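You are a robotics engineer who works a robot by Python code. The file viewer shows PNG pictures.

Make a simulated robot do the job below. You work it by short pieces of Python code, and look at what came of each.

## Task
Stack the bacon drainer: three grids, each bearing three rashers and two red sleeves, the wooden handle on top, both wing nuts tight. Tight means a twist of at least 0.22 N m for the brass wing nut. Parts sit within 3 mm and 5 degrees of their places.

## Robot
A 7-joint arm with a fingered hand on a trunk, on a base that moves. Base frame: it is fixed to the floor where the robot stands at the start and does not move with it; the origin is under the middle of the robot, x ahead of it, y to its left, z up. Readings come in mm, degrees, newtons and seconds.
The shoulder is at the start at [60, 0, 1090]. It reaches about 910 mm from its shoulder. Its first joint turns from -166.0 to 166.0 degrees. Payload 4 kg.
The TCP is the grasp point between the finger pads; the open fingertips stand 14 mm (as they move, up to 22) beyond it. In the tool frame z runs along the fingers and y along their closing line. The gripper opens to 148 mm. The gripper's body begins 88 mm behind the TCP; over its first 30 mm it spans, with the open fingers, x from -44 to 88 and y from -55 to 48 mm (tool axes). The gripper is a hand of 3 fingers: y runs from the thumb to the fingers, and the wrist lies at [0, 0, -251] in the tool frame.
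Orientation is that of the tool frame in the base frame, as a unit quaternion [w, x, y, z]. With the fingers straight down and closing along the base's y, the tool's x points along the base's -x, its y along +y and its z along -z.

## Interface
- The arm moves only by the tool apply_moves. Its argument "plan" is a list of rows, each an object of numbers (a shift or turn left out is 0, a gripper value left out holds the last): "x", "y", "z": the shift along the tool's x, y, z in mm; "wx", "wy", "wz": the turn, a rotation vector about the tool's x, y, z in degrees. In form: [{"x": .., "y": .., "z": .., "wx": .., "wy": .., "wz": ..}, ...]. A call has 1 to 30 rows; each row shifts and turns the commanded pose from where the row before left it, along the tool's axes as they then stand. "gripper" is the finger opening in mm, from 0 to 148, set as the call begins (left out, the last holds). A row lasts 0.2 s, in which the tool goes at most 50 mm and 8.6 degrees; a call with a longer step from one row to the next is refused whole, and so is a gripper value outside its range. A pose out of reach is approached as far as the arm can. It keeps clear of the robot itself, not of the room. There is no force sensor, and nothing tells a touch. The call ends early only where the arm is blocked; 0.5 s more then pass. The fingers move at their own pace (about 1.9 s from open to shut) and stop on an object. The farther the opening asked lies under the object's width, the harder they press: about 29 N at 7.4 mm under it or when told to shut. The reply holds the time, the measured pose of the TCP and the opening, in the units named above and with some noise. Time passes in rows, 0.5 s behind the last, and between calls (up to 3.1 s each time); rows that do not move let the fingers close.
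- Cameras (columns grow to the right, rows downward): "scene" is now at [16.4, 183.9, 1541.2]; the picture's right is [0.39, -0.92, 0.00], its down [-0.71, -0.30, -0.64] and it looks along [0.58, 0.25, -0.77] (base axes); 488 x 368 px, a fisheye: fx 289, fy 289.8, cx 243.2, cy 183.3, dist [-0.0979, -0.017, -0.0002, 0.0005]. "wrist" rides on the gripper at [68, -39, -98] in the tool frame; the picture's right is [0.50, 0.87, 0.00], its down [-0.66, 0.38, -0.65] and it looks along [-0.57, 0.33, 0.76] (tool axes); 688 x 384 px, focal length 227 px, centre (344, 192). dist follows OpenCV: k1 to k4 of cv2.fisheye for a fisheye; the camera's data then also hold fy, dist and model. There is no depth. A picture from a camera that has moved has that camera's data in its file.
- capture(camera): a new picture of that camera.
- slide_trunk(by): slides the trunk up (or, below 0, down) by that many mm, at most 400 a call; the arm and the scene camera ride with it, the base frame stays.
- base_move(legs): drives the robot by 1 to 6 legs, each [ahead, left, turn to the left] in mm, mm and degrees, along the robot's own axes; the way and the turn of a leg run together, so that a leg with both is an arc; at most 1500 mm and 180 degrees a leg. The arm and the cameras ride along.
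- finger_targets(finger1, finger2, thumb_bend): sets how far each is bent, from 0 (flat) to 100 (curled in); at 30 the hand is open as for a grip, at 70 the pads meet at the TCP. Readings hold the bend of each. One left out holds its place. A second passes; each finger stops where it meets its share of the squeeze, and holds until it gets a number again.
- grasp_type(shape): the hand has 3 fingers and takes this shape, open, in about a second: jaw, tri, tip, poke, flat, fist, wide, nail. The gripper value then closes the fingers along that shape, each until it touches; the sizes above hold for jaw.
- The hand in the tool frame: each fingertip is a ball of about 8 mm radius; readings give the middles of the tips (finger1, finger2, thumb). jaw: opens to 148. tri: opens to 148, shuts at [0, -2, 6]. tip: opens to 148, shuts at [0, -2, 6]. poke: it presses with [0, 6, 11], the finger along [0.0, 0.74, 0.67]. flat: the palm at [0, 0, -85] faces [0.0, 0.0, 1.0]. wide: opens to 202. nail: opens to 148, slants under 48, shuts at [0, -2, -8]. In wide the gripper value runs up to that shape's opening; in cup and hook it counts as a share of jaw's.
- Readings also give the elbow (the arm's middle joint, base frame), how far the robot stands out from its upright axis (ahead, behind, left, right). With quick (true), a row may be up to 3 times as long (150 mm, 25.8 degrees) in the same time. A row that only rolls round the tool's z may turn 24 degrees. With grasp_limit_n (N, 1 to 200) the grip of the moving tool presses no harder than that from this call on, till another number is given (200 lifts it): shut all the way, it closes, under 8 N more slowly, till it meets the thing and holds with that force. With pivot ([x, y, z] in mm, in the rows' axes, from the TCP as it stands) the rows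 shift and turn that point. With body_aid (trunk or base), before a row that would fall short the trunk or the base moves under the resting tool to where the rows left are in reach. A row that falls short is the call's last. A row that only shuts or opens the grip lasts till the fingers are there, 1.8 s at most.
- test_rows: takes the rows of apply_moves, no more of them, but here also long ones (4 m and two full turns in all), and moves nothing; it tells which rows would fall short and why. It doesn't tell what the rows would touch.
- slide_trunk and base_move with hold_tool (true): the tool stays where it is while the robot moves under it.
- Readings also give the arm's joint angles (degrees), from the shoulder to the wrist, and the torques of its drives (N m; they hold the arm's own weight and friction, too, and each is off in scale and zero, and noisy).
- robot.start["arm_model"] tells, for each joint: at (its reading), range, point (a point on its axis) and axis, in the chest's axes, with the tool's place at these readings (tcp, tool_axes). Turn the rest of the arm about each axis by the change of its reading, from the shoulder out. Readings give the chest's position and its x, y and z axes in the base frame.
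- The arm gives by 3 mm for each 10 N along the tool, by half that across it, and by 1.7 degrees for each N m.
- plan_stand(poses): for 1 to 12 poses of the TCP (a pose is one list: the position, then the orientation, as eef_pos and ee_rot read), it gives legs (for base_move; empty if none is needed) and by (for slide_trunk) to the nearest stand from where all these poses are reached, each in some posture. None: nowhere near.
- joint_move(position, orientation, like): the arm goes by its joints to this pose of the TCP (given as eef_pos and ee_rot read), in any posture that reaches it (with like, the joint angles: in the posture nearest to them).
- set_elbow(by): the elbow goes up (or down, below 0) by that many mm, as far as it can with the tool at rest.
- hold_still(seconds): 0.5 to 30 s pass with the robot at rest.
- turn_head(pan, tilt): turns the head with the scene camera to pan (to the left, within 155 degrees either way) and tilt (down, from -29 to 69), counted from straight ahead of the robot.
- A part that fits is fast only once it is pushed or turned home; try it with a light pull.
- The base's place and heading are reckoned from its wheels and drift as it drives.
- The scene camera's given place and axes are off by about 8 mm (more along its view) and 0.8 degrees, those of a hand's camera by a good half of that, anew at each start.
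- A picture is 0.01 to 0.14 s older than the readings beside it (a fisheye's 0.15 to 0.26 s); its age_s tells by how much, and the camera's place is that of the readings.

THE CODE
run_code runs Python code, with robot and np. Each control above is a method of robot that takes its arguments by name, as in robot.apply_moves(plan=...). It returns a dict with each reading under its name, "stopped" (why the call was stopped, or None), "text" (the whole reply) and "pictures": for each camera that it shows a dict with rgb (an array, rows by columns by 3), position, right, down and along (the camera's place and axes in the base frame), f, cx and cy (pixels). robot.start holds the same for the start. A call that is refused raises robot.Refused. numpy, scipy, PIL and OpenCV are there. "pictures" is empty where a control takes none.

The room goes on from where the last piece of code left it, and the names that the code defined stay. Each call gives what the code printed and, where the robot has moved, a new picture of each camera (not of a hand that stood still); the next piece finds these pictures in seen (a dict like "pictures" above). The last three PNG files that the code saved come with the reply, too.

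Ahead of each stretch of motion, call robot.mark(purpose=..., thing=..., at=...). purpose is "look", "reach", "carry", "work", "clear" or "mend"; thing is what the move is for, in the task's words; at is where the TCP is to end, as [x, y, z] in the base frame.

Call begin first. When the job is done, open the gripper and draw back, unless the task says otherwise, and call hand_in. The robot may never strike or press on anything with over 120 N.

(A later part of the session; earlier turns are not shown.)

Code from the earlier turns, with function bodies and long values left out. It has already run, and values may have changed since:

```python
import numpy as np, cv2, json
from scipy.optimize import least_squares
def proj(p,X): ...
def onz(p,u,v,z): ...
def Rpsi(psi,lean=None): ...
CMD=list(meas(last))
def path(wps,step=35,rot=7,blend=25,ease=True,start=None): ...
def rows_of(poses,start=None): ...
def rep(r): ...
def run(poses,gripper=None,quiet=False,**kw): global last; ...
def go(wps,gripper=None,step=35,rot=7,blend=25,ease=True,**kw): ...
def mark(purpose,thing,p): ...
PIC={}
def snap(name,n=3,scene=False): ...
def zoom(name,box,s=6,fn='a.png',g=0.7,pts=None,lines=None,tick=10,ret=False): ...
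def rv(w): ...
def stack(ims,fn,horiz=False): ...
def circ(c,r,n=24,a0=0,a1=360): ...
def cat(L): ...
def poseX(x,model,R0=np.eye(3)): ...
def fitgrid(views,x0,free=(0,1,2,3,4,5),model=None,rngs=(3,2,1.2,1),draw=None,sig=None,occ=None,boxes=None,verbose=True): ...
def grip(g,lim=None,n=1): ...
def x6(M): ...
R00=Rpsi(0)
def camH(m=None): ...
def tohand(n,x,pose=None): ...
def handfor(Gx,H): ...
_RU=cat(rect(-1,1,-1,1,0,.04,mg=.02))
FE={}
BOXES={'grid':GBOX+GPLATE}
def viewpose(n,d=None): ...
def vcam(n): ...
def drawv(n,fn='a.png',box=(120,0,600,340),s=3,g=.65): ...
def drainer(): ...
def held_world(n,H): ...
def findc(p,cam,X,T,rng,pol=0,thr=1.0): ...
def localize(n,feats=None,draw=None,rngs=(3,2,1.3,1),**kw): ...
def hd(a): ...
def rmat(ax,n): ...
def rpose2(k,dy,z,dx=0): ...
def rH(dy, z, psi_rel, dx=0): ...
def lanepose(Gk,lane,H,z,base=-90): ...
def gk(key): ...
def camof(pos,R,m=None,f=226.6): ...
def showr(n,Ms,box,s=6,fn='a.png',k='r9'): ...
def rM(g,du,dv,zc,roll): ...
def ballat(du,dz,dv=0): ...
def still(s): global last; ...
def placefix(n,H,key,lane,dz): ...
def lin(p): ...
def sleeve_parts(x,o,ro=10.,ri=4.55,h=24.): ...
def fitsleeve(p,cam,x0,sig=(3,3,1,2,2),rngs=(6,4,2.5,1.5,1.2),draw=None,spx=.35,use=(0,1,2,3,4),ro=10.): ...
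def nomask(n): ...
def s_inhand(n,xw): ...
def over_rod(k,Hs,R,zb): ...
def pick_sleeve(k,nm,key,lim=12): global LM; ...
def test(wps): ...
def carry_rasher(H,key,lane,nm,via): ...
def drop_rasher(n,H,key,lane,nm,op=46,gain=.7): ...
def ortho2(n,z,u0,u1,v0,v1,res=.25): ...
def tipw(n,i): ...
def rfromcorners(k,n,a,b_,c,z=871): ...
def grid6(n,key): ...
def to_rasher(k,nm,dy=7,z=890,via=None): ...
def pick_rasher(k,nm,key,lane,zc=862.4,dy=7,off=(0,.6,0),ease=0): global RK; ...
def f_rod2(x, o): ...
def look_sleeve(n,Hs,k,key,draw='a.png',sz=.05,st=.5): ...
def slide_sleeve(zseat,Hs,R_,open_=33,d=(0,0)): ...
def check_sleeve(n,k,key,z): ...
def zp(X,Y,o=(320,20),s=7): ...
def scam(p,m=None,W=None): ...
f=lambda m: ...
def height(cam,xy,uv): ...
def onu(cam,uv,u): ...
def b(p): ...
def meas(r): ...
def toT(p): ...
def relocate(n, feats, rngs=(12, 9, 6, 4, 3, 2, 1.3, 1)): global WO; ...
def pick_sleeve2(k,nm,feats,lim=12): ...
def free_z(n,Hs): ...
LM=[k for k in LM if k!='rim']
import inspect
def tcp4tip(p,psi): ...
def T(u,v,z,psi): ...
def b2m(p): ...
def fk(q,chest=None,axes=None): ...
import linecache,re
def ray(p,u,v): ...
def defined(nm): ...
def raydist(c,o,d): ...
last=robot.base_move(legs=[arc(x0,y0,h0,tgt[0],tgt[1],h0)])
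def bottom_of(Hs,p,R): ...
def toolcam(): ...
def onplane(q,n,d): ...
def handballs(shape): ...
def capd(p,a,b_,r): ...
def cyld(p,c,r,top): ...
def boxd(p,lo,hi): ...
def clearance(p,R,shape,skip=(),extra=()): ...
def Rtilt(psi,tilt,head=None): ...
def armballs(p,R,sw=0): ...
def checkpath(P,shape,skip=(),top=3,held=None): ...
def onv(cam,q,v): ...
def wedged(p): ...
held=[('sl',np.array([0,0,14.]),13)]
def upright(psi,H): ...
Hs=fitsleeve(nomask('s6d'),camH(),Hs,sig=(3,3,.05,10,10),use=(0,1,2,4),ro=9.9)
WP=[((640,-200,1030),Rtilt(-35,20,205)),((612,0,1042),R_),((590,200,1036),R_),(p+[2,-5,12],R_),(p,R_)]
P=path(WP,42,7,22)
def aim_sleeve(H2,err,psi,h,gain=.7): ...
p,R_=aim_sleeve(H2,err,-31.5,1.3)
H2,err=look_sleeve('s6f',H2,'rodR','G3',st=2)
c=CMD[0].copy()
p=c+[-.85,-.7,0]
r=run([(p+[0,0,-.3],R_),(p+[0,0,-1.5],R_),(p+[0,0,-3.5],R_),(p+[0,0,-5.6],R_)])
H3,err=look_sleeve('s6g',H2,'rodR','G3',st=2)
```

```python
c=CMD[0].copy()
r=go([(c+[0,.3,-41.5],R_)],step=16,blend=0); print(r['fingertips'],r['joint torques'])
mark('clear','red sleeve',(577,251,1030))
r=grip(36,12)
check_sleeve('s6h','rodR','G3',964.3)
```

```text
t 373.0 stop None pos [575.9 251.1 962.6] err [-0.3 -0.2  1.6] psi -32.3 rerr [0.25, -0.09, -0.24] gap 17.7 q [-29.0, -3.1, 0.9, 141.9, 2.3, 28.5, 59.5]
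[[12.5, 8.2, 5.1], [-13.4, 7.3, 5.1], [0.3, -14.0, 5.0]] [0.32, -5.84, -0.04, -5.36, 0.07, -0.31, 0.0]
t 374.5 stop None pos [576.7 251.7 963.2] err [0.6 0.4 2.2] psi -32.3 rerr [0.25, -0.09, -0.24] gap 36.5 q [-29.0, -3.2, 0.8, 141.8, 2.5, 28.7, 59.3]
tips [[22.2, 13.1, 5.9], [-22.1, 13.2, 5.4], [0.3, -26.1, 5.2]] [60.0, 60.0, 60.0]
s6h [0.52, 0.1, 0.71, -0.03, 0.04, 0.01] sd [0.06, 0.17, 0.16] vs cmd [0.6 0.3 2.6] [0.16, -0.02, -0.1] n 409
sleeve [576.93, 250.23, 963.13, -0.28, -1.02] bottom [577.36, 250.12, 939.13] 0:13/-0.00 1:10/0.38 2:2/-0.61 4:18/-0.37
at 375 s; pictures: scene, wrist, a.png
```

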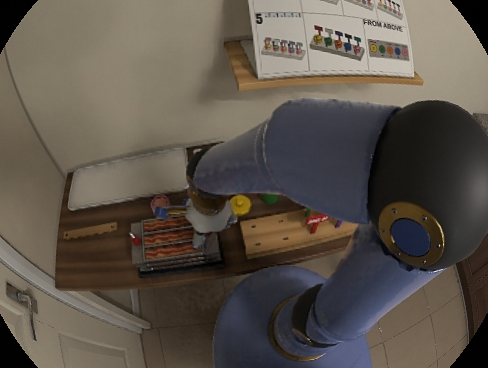

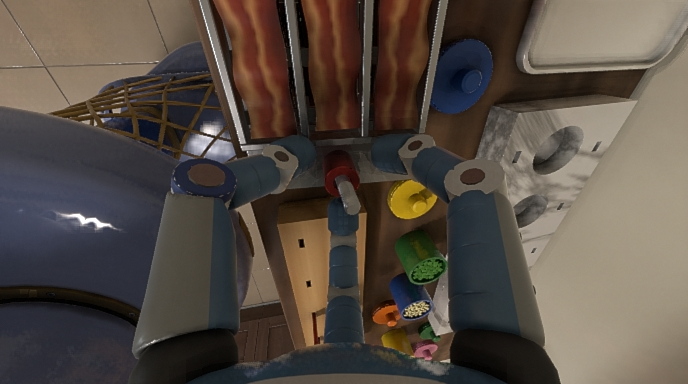

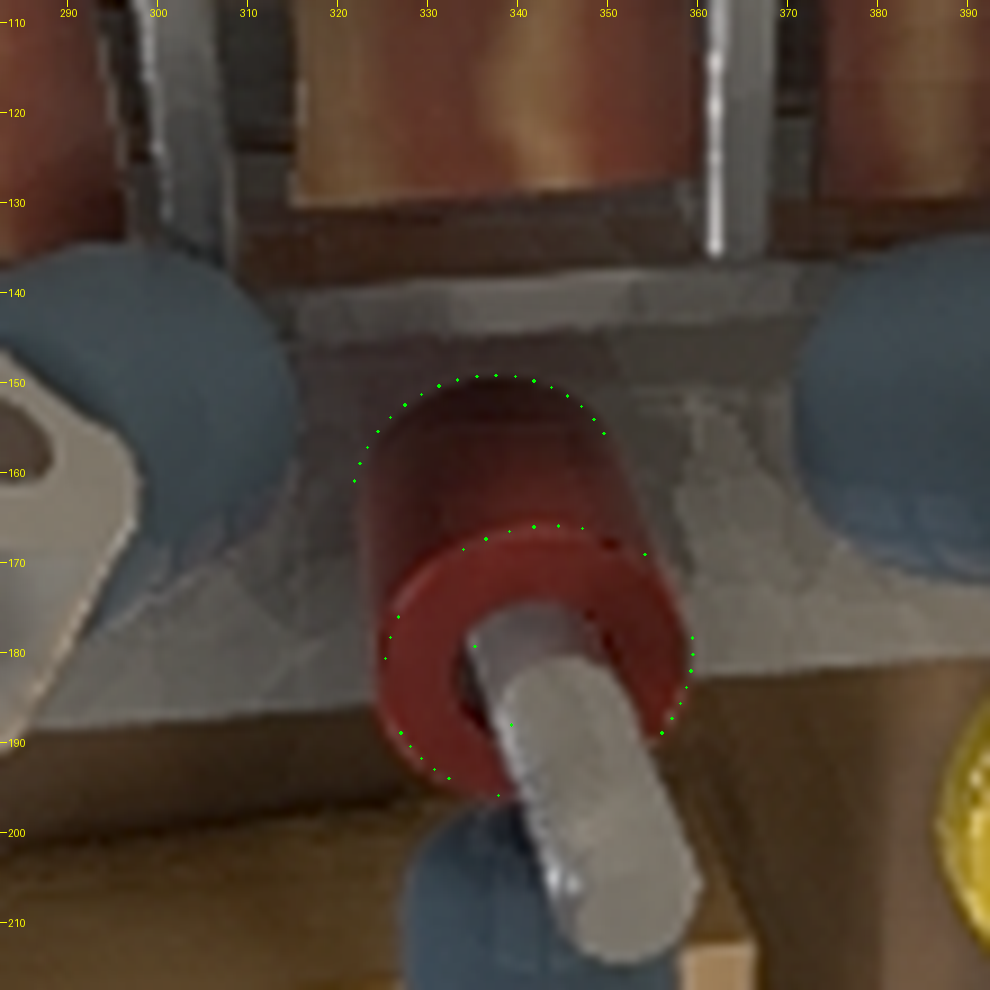

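```python
stack([zoom('s5f',(430,0,688,160),5,ret=True),zoom('b2s',(55,205,125,250),18,ret=True)],'a.png',False)
print(FE['handle']['x'])
```

```text
[678.6 617.9 868.5   1.1  13.1 102.1   4.6]
at 375 s; pictures: a.png
```

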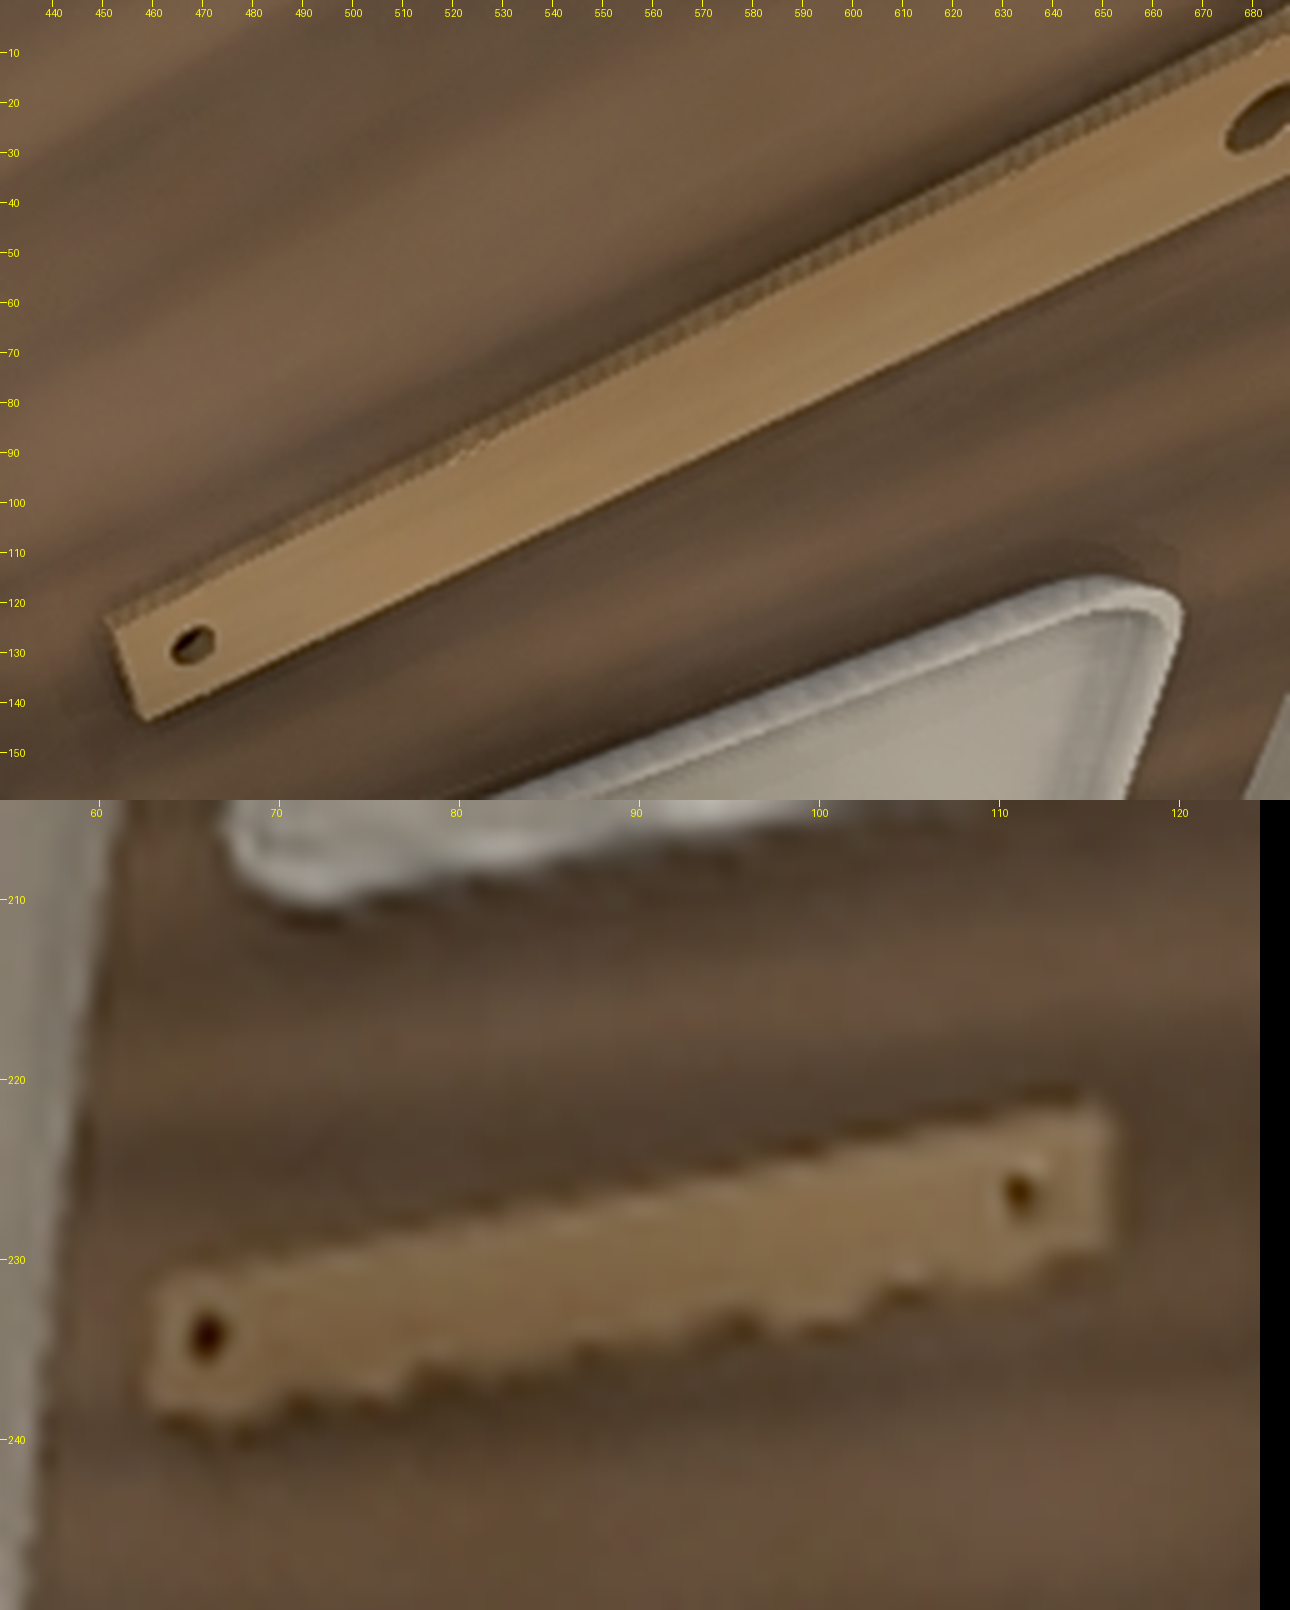

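```python
c=CMD[0].copy(); hx=FE['handle']['x']; psH=hx[3]
ph=np.r_[hx[:2]+6.5*hd(psH)[:2],862]
r=go([(c+[0,0,48],None),((586,280,1030),Rpsi(-22,lean=8*hd(-143+90)))],step=34,blend=12)
mark('reach','wooden handle',ph)
last=robot.grasp_type(shape='nail'); rep(last)
WP=[((620,420,1030),Rpsi(-6)),((665,560,965),Rpsi(psH)),(ph+[-3,-8,48],Rpsi(psH)),(ph+[0,0,28],Rpsi(psH))]
P=path(WP,40,7,20); t=robot.test_rows(plan=rows_of(P+[(ph-[0,0,4],Rpsi(psH))]))['text']; print(t); assert 'every row' in t
r=run(P,gripper=46); print(r['fingertips'])
snap('ha',5); localize('ha',feats=LM+['pink']); drawv('ha','a.png')
```

```text
t 376.0 stop None pos [ 586.7  279.5 1033.1] err [ 0.7 -0.5  3.1] psi -22.4 rerr [-0.3, -0.06, -0.15] gap 35.8 q [-30.8, -4.1, 3.1, 127.2, 0.5, 49.0, 55.5]
t 376.9 stop None pos [ 586.8  279.7 1032.9] err [ 0.8 -0.3  2.9] psi -22.5 rerr [-0.29, -0.05, -0.31] gap 141.0 q [-30.8, -4.1, 3.1, 127.3, 0.6, 48.8, 55.5]
every row is in reach
fingertips at the last pose, as now bent (base frame): [[392.0, 921.0, 853.0], [451.0, 793.0, 854.0], [310.0, 806.0, 854.0]]
t 379.9 stop None pos [683.6 617.3 892.2] err [-1.5 -0.8  2.2] psi 0.7 rerr [-0.38, 0.16, -0.34] gap 47.5 q [-52.2, 68.1, 7.6, 35.5, -7.1, 76.9, 55.7]
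[[26.5, 16.0, -7.7], [-27.1, 15.7, -8.3], [-0.4, -30.7, -7.8]]
ha [0.2, -0.02, 0.15, 0.01, -0.0, -0.02] sd [0.1, 0.21, 0.2] vs cmd [-0.7 -0.8  1.3] [-0.19, 0.11, -0.27] n 141
at 380 s; pictures: scene, wrist, a.png
```

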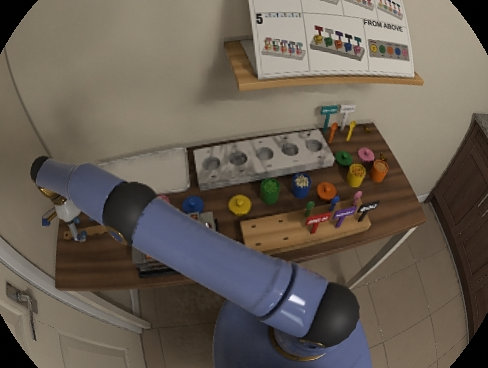

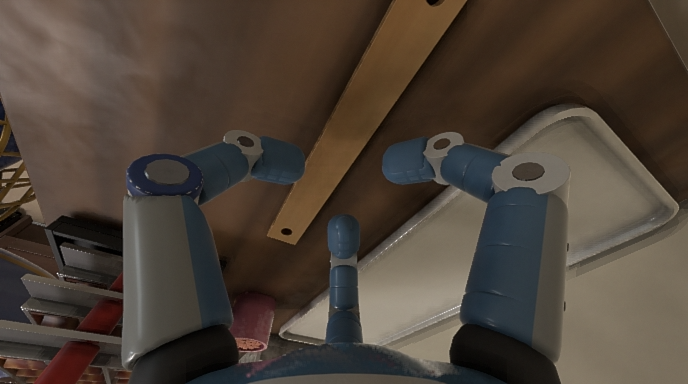

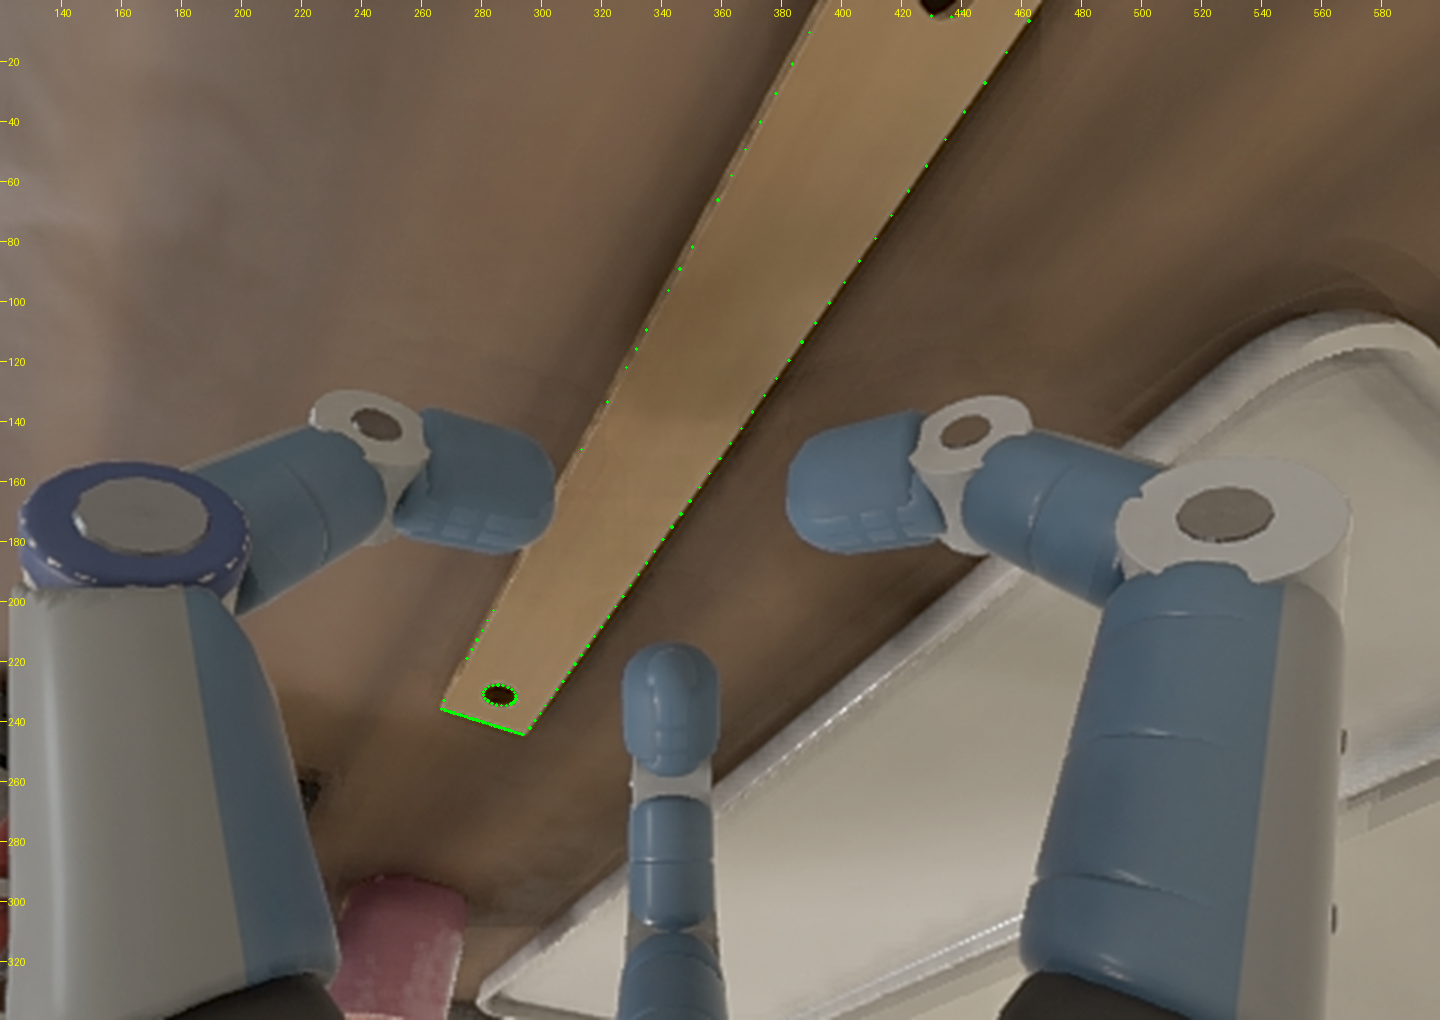

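```python
def hmodel():
    return cat([(_RU[0]*[hx[4],hx[5],0],_RU[1]),circ((0,88,0),hx[6],24),circ((0,-88,0),hx[6],24)])
HM=hmodel(); HBOX=[((-13.1,-102.1,-8.2),(13.1,102.1,0))]; BOXES['handle']=HBOX
def hinhand(n,x0,**kw): return fitgrid([(PIC[n],camH())],x0,model=HM,boxes=HBOX,**kw)
R_=Rpsi(psH+.3); p=np.r_[hx[:2]+6.8*hd(psH)[:2]+7*hd(psH+90)[:2]+[.7,.8],859.6]; z0=CMD[0][2]
r=run([(np.r_[p[:2]-[0,3],z0-9],R_),(np.r_[p[:2],p[2]+9],R_),(p+[0,0,3],R_),(p,R_)]); print(r['fingertips'],r['joint torques'])
r=run([(p,R_)]*4,gripper=0,grasp_limit_n=3.5); print(r['fingertips'],r['joint torques'])
snap('hp',4); LM=[k for k in LM if k!='handle']; FE['hX']=FE.pop('handle'); FE['hX']['views']=[]
H=tohand('hp',np.r_[hx[:3],0,0,hx[3]]); print(H); H=hinhand('hp',H,rngs=(5,3,2,1.2,1),sig=np.array([3,3,1,1,1,2.]),draw='a.png')
```

```text
t 380.9 stop None pos [686.9 625.5 861.1] err [ 0.9 -0.4  1.5] psi 1.3 rerr [-0.13, 0.19, -0.07] gap 47.5 q [-52.8, 73.5, 7.4, 29.8, -7.2, 77.2, 55.1]
[[26.5, 16.0, -7.7], [-27.1, 15.7, -8.3], [-0.4, -30.7, -7.8]] [0.5, -21.38, 0.56, -6.35, 0.06, -0.06, 0.03]
t 382.6 stop None pos [687.1 624.8 862.7] err [ 1.2 -1.1  3.1] psi 1.3 rerr [-0.13, 0.19, -0.07] gap 28.4 q [-52.8, 73.4, 7.4, 29.8, -7.2, 77.2, 55.1]
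[[9.3, 7.3, -7.0], [-9.5, 6.1, -7.4], [0.1, -33.2, -6.9]] [0.11, -19.6, 0.81, -6.08, 0.18, 0.01, 0.01]
[-8.1 -6.8  6.8  0.1 -0.1 -0.2]
fit [-4.97, -6.94, 6.61, 0.83, -0.07, 1.21] n [39] med 0.14
at 383 s; pictures: scene, wrist, a.png
```

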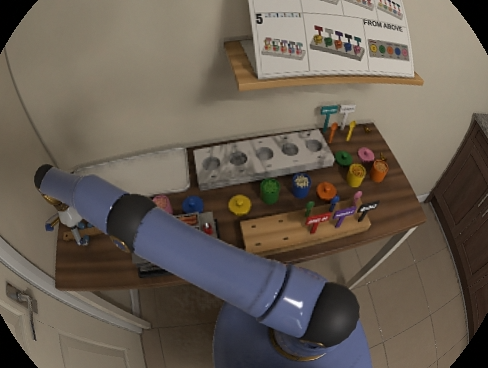

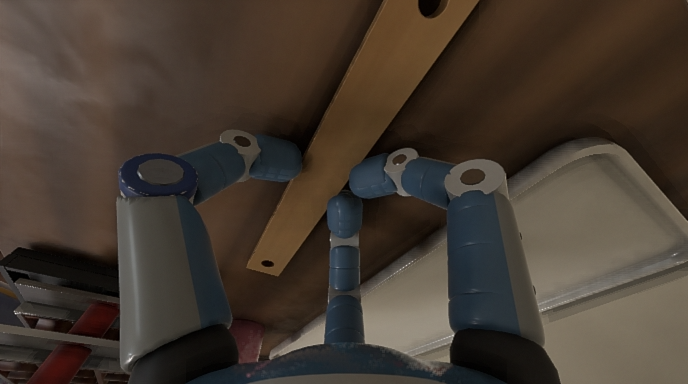

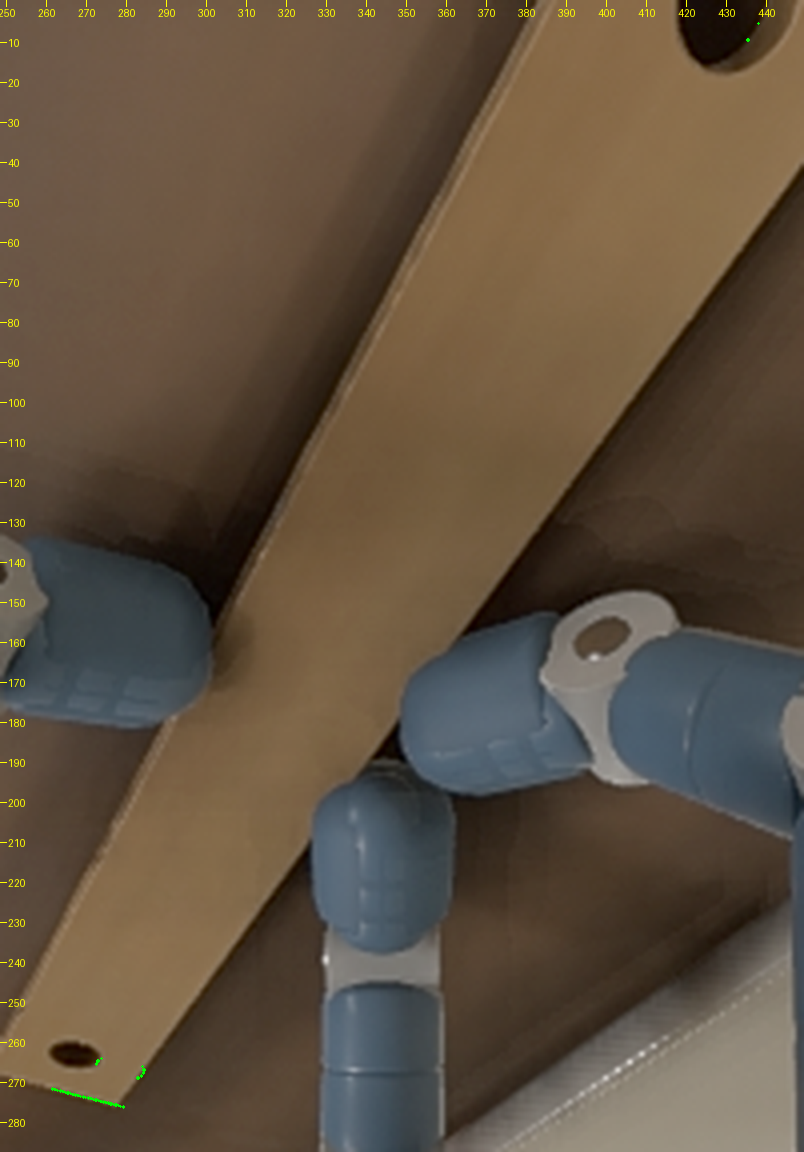

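```python
cH=camH()
def hguess(n,qL,qR,z):
    A_,B_=onz(cH,*qL,z),onz(cH,*qR,z); d=A_-B_; print('holes',A_,B_,np.linalg.norm(d)); return np.r_[(A_+B_)/2,0,0,np.degrees(np.arctan2(-d[0],d[1]))]
H=hguess('hp',(432,1),(267.3,263.8),6.6); print(H)
H=hinhand('hp',H,rngs=(5,3,2,1.2,1),sig=np.array([3,3,2,1,1,2.]))
c=CMD[0].copy(); mark('carry','wooden handle',(592,345,966))
r=run([(c+[0,0,dz],R_) for dz in (-1,3,9,16,22)]); print(r['fingertips'],r['joint torques'])
snap('hq',4); H=hinhand('hq',H,rngs=(6,4,3,2,1.2,1),sig=np.array([3,3,3,3,3,3.]),draw='a.png')
```

```text
holes [-13.5  81.5   6.6] [-12.3 -93.1   6.6] 174.64263185588285
[-12.9  -5.8   6.6   0.    0.    0.4]
fit [-13.9, -1.87, 8.38, 0.25, -0.12, 0.47] n [85] med 0.04
t 384.0 stop None pos [687.3 626.2 883.3] err [1.4 0.4 1.7] psi 1.3 rerr [-0.06, 0.09, -0.07] gap 25.8 q [-52.8, 72.2, 7.4, 28.5, -7.1, 79.7, 55.0]
[[7.4, 3.7, -9.1], [-6.0, 3.6, -8.3], [0.2, -34.1, -6.2]] [0.48, -20.46, 0.64, -6.84, 0.08, 0.09, -0.01]
fit [-15.61, -3.63, 6.07, 2.0, -3.26, 0.26] n [88] med 0.04
at 384 s; pictures: scene, wrist, a.png
```

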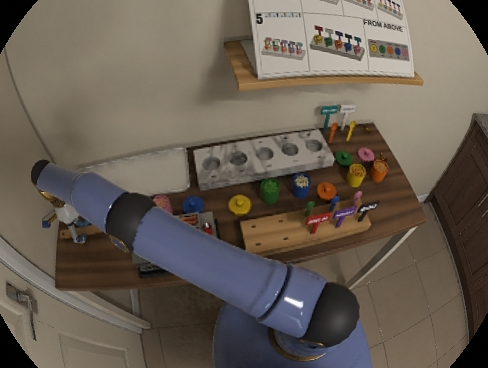

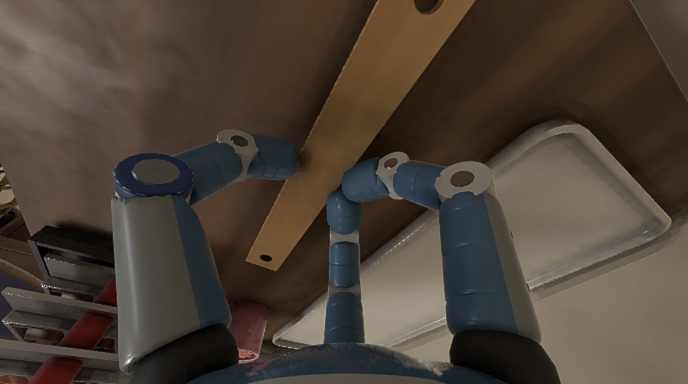

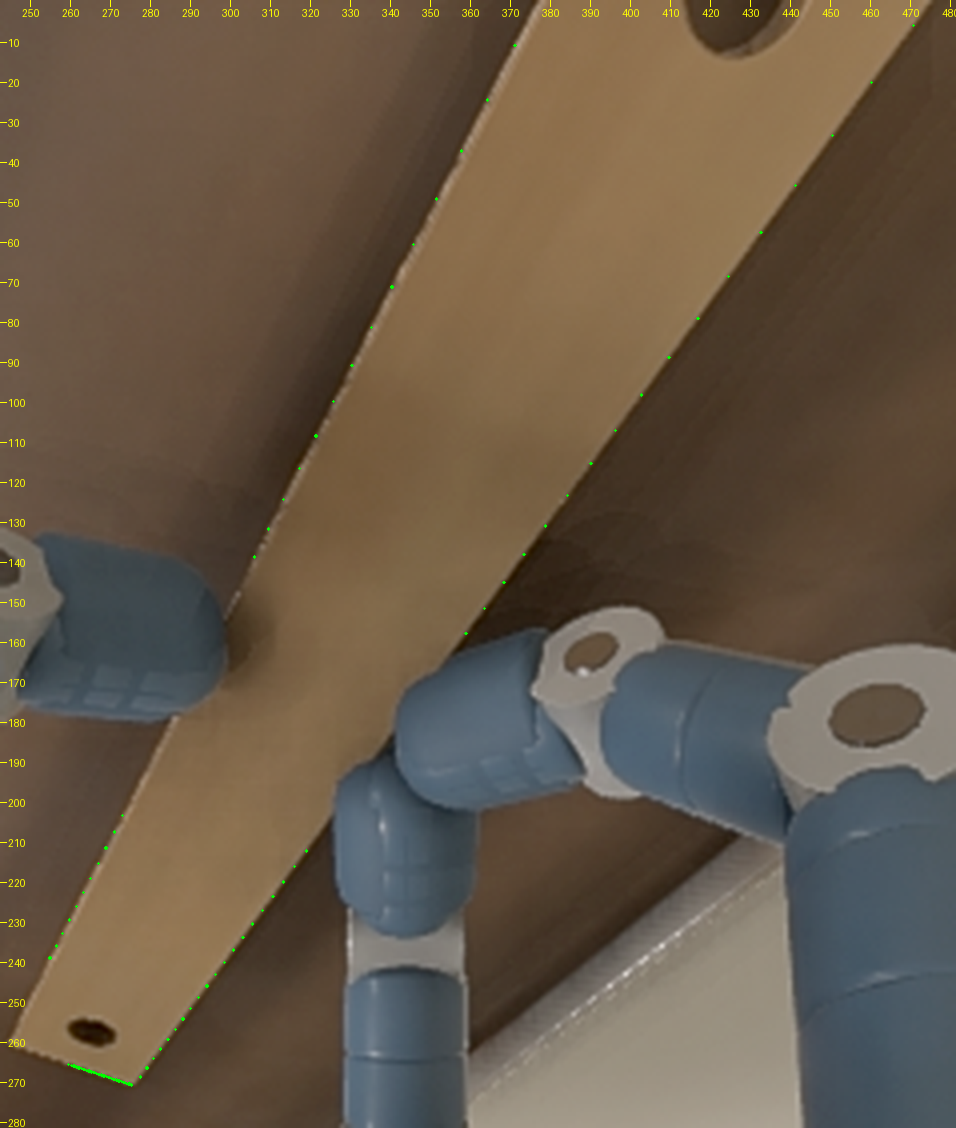

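```python
q=proj(cH,poseX(H,HM)[0])
stack([zoom('hq',(395,0,475,50),10,ret=True,pts=q),zoom('hq',(235,230,315,280),10,ret=True,pts=q)],'a.png',False)
print(_RU[0].shape)
```

```text
(196, 3)
at 384 s; pictures: a.png
```

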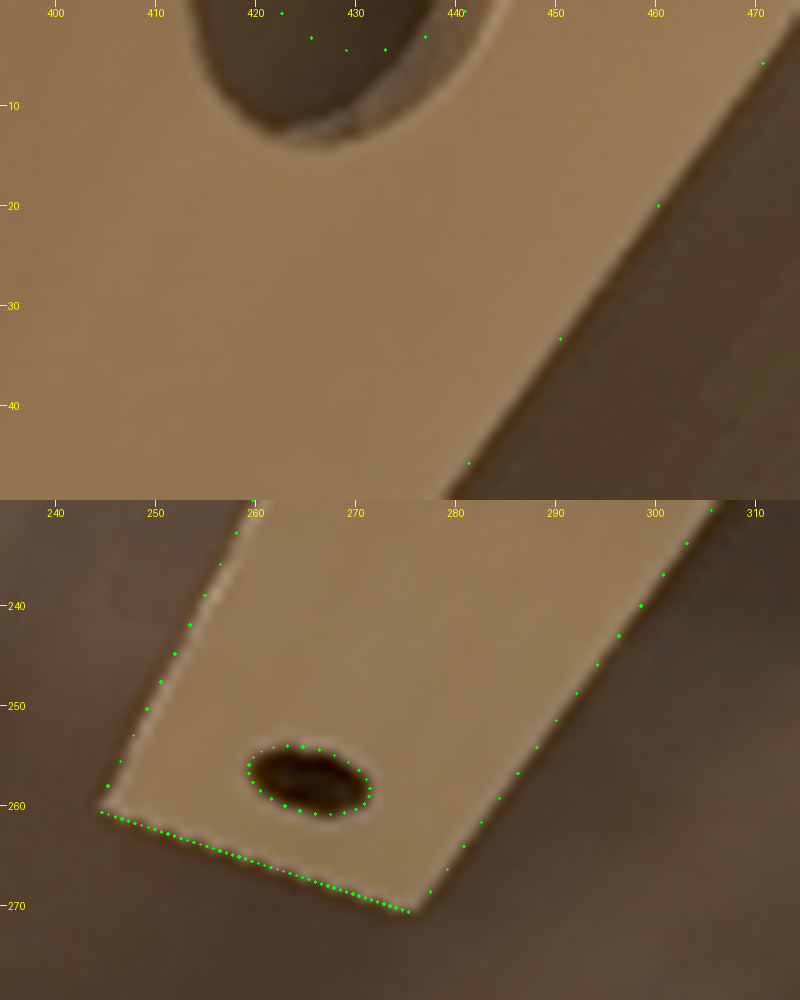

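```python
def seg(a,b_,n):
    a,b_=np.array(a,float),np.array(b_,float); t=np.linspace(0,1,n)[:,None]; return a+(b_-a)*t,np.tile((b_-a)/np.linalg.norm(b_-a),(n,1))
def hparts(w=13.1,L=102.1,r=4.6,th=8.2):
    hl=circ((0,88,0),r,36); hr=circ((0,-88,0),r,24)
    return [seg((w,-L+1,0),(w,L-1,0),70),seg((-w,L-1,-th),(-w,-L+1,-th),70),seg((-w+1,-L,0),(w-1,-L,0),14),(hl[0],-hl[1]),(hr[0],-hr[1])]
def fith(n,x0,sig=(3,3,3,3,3,3),rngs=(10,7,5,3,2,1.3,1.1),draw=None,cam=None,geo=None,use=(0,1,2,3,4),pol=1):
    p=PIC[n]; cam=camH() if cam is None else cam; x=np.array(x0,float); x0=x.copy(); sig=np.array(sig,float); parts=hparts(*(geo or ()))
    for rng in rngs:
        D=[]
        for i in use:
            X,T=poseX(x,parts[i]); ok,e,nn,mx=findc(p,cam,X,T,rng,pol,1.5); D.append((i,ok,e[ok],nn[ok]))
        def res(y): return np.concatenate([((proj(cam,poseX(y,parts[i])[0][ok])-e)*nn).sum(1) for i,ok,e,nn in D if ok.any()]+[(y-x0)/sig])
        s=least_squares(res,x,loss='soft_l1',f_scale=max(.3,rng*.25)); x=s.x
    c=0;out=[]
    for i,ok,e,nn in D: f=s.fun[c:c+ok.sum()]; c+=ok.sum(); out.append('%d:%d/%.2f/%.2f'%(i,ok.sum(),np.median(f) if len(f) else 0,np.median(abs(f)) if len(f) else 0))
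    print('handle',np.round(x,2).tolist(),' '.join(out))
    if draw:
        q=np.vstack([proj(cam,poseX(x,parts[i])[0][ok]) for i,ok,e,nn in D if ok.any()]); zoom(p,(225,0,490,290),4,draw,pts=q)
    return x
H0=hguess('hq',(429,-2),(265.3,257.5),5.5)
H=fith('hq',H0,draw='a.png'); fith('hp',hguess('hp',(432,1),(267.3,263.8),6.6)); print(tohand('ha',np.r_[hx[:3],0,0,hx[3]],viewpose('ha'))); fith('ha',tohand('ha',np.r_[hx[:3],0,0,hx[3]],viewpose('ha')))
```

```text
holes [-14.6  81.7   5.5] [-15.9 -87.5   5.5] 169.1936860415556
handle [-14.98, -6.01, 4.46, 1.85, -2.85, 0.21] 0:53/-0.04/0.04 1:40/-0.03/0.15 2:7/0.06/0.06 3:13/-0.14/0.28 4:24/0.10/0.10
holes [-13.5  81.5   6.6] [-12.3 -93.1   6.6] 174.64263185588285
handle [-12.57, -5.95, 5.28, -0.27, -0.11, 0.28] 0:51/-0.12/0.12 1:38/-0.05/0.12 2:7/-0.04/0.05 3:15/-0.17/0.18 4:24/0.16/0.17
[ -5.8   0.8 -22.9   0.2  -0.1   0.3]
handle [-5.56, 0.99, -23.49, -0.25, -0.26, 0.19] 0:66/-0.03/0.03 1:35/-0.01/0.13 2:14/-0.02/0.02 3:7/-0.12/0.24 4:24/0.11/0.16
at 384 s; pictures: a.png
```

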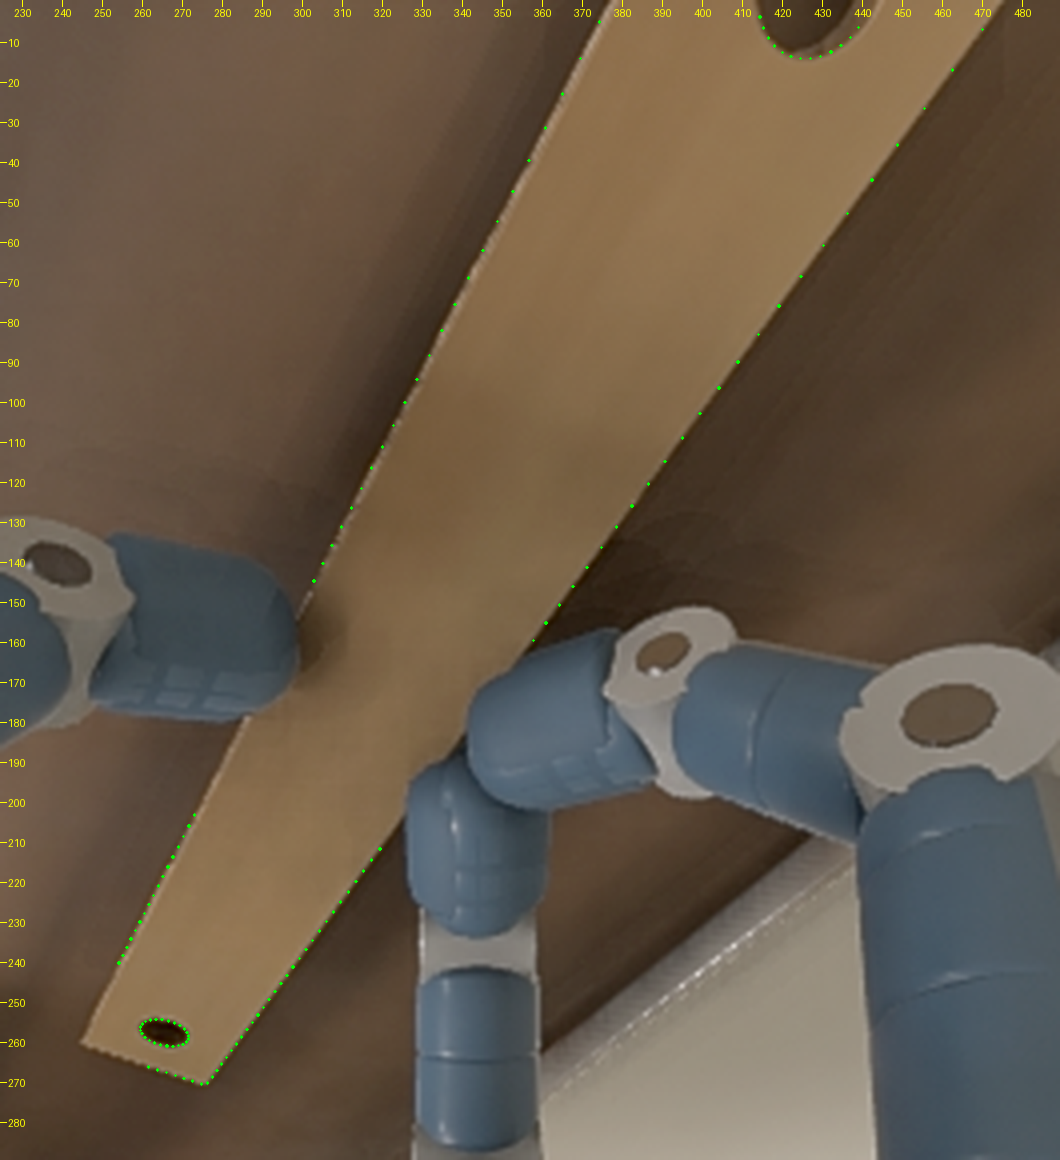

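```python
DR=drainer(); print(DR)
def hgoal(zb): return np.r_[DR[:2],zb+8.2,0,0,DR[5]]
p,R_=handfor(hgoal(995.0),H); print(p)
WP=[((684,612,915),None),((655,500,995),R_),(p+[18,40,16],R_),(p+[2,3,7],R_),(p,R_)]
P=path(WP,32,7,18); t=robot.test_rows(plan=rows_of(P))['text']; assert 'every row' in t
r=run(P); print(r['fingertips'])
def look_h(n,H,draw='a.png',rngs=(8,5,3,2,1.3,1.1)):
    snap(n,5); H=fith(n,H,rngs=rngs,pol=0,draw=draw); PIC[n]['held']=[('handle',H.copy())]
    localize(n,feats=LM+['G3','pink']); M=held_world(n,H); out=[]
    for k,s in (('rodL',88),('rodR',-88)):
        h=(M@[0,s,-8.2,1])[:3]-FE[k]['x'][:3]; out.append(h); print(k,'hole bottom - rod top',np.round(h,2).tolist())
    print('world',np.round(x6(M),2).tolist()); return H,np.array(out)
H2,err=look_h('hr',H)
```

```text
[579.  338.4 860.3   0.    0.   -1.3]
[593.9 343.9 997.8]
t 386.9 stop None pos [ 595.2  342.2 1000.3] err [ 1.4 -1.7  2.5] psi -1.7 rerr [0.14, -0.13, -0.13] gap 22.2 q [-34.6, 13.4, 7.0, 112.2, -1.2, 57.7, 43.6]
[[5.9, 2.1, -7.7], [-6.0, 1.9, -6.8], [-0.1, -30.1, -6.7]]
handle [-16.74, -7.65, 9.06, 5.0, -1.57, 2.34] 0:17/0.06/0.33 1:11/0.10/0.23 2:0/0.00/0.00 3:2/-0.09/0.19 4:5/-0.10/0.16
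hr [0.35, -0.24, -0.2, -0.03, -0.01, -0.02] sd [0.1, 0.16, 0.2] vs cmd [ 1.8 -1.2  1.5] [0.03, -0.04, -0.14] n 377
rodL hole bottom - rod top [-2.86, -2.29, 17.24]
rodR hole bottom - rod top [2.83, -1.99, 6.95]
world [579.14, 335.78, 1009.44, 3.25, 1.23, 0.58]
at 391 s; pictures: scene, wrist, a.png
```

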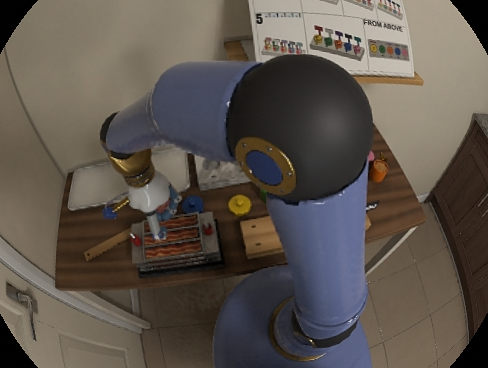

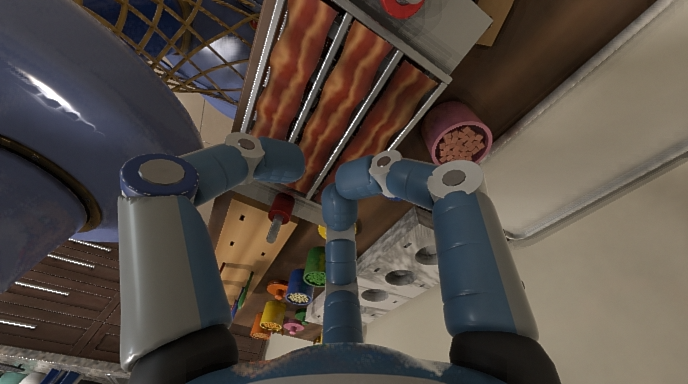

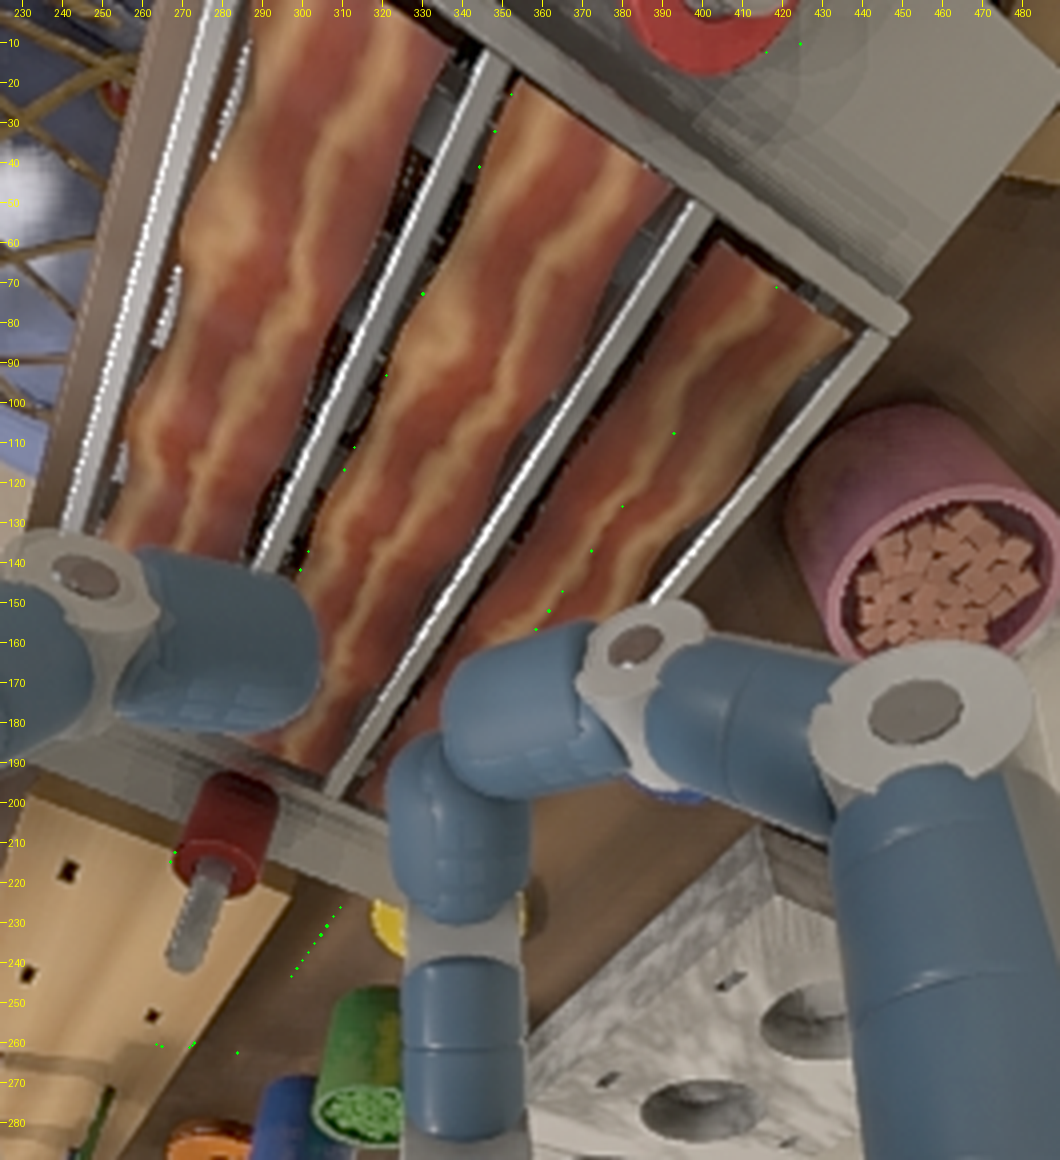

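```python
snap('hz',6,scene=True)
stack([zoom('hzs',(60,195,170,290),9,ret=True),zoom('hz',(440,0,560,90),8,ret=True)],'a.png',True)
print(last['text'])
```

```text
t: 386.9
eef_pos: [410.7, 551.2, 1000.3]
ee_rot: [-0.001, 0.561, 0.827, -0.028]
finger_gap: 22.2
shape: nail
bend: [75.0, 74.0, 50.0]
fingertips: [[5.9, 2.1, -7.7], [-6.0, 1.9, -6.8], [-0.1, -30.1, -6.7]]
joint angles: [-34.6, 13.4, 7.0, 112.2, -1.2, 57.7, 43.6]
joint torques: [-0.11, -9.66, 0.41, -5.99, -0.01, 0.11, 0.05]
elbow: [302.2, 303.6, 1406.9]
joints allow a turn about the tool's z of: [130.0, -270.0]
trunk travel left (down, up): [-524.0, 66.0]
robot x, y, heading: [189.1, 181.4, 23.0]
stands out: [417.0, 345.0, 351.0, 319.0]
chest position: [189.2, 182.6, 1087.7]
chest axes: [[0.9196, 0.3928, 0.0], [-0.3928, 0.9196, -0.0001], [0.0, 0.0001, 1.0]]
head pan, tilt: [-12.0, 55.0]
at 403 s; pictures: a.png
```

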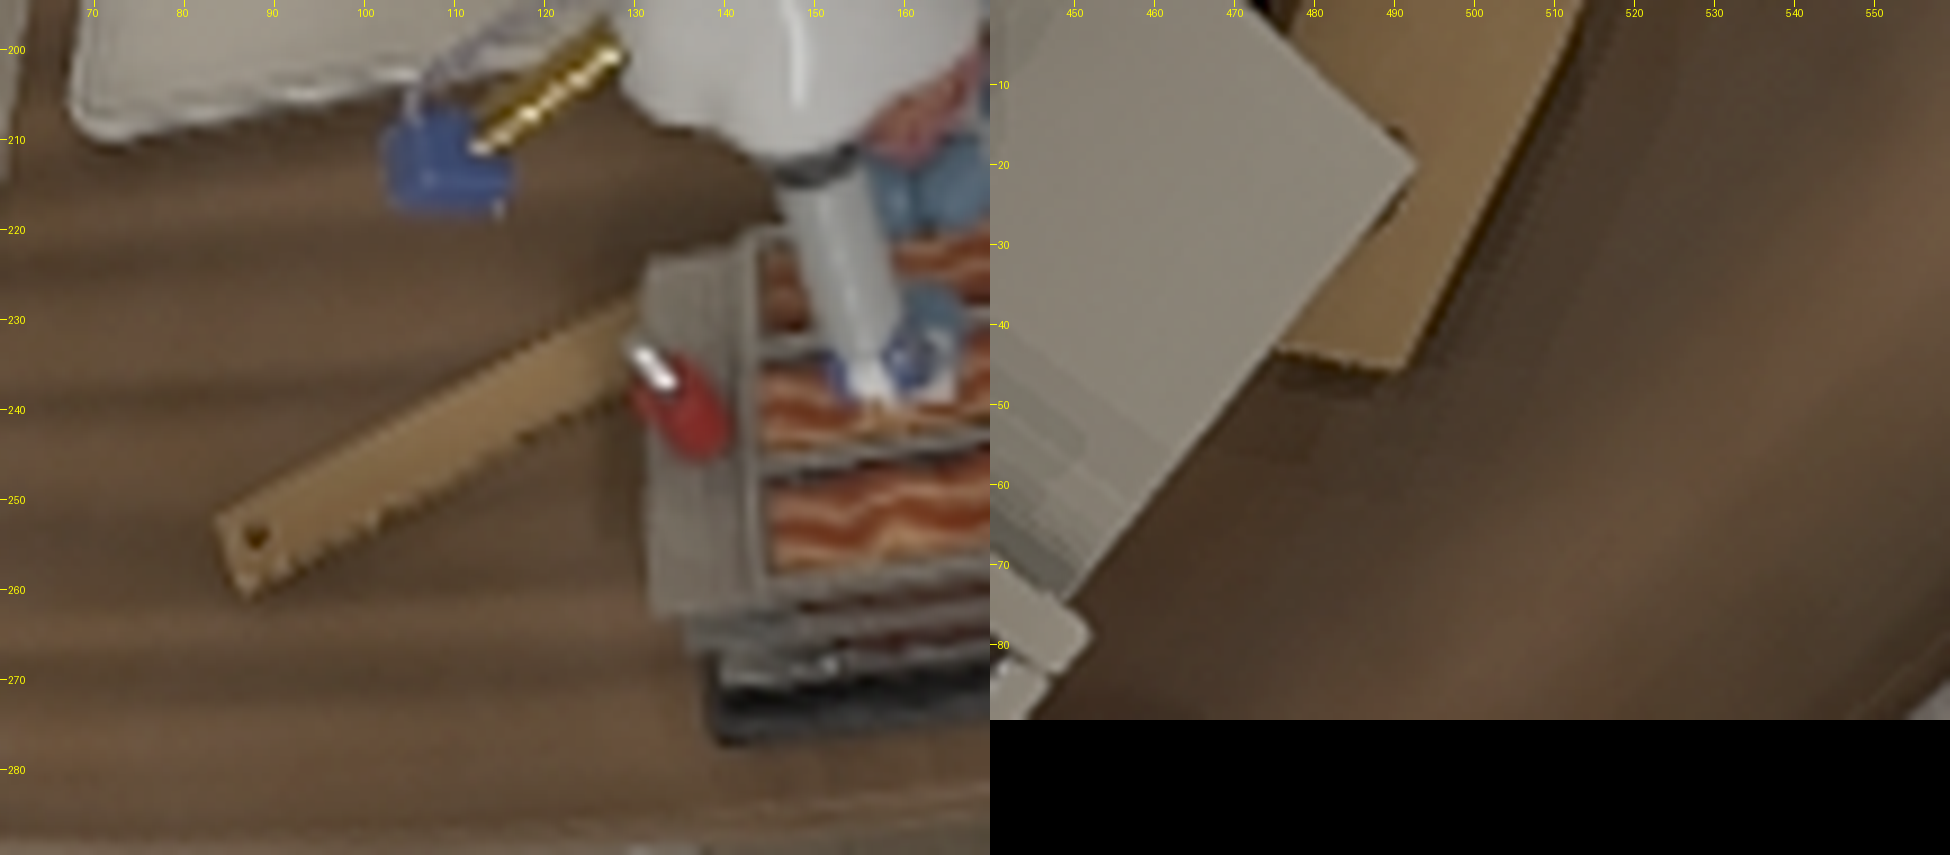

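```python
cs=scam(PIC['hzs']); cw=vcam('hr')
A_=onz(cs,88,254,868.4); C1=onz(cw,491,45.8,868.4); C2=onz(cw,513.3,0,868.4); C3=onz(cw,475,43,868.4); print(A_,C1,C2,C3)
d=(C2-C1)/np.linalg.norm(C2-C1); yaw=np.degrees(np.arctan2(-d[0],d[1])); cen=C1+102*d-13.1*hd(yaw); print(yaw,cen,cen+88*d)
print(FE['rim']['x'],FE['pink']['x']); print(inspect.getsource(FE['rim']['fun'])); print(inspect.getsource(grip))
import itertools
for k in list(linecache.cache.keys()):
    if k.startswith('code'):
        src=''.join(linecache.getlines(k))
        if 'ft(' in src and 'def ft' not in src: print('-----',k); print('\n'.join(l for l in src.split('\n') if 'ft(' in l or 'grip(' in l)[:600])
```

```text
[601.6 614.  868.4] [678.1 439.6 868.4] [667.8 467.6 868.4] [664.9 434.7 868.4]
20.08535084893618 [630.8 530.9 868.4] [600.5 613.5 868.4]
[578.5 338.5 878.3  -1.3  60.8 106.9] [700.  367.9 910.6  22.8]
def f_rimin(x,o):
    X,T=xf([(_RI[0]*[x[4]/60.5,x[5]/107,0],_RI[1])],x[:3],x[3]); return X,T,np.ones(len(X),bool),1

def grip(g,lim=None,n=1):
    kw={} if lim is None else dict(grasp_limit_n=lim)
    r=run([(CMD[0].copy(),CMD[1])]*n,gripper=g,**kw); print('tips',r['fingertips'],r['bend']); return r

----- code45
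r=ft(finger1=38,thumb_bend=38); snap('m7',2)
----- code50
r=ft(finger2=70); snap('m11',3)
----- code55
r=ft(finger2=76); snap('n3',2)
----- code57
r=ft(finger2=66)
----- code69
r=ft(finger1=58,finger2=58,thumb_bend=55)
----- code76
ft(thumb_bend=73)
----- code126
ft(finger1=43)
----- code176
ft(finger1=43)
at 403 s; pictures: none, as the robot has not moved
```

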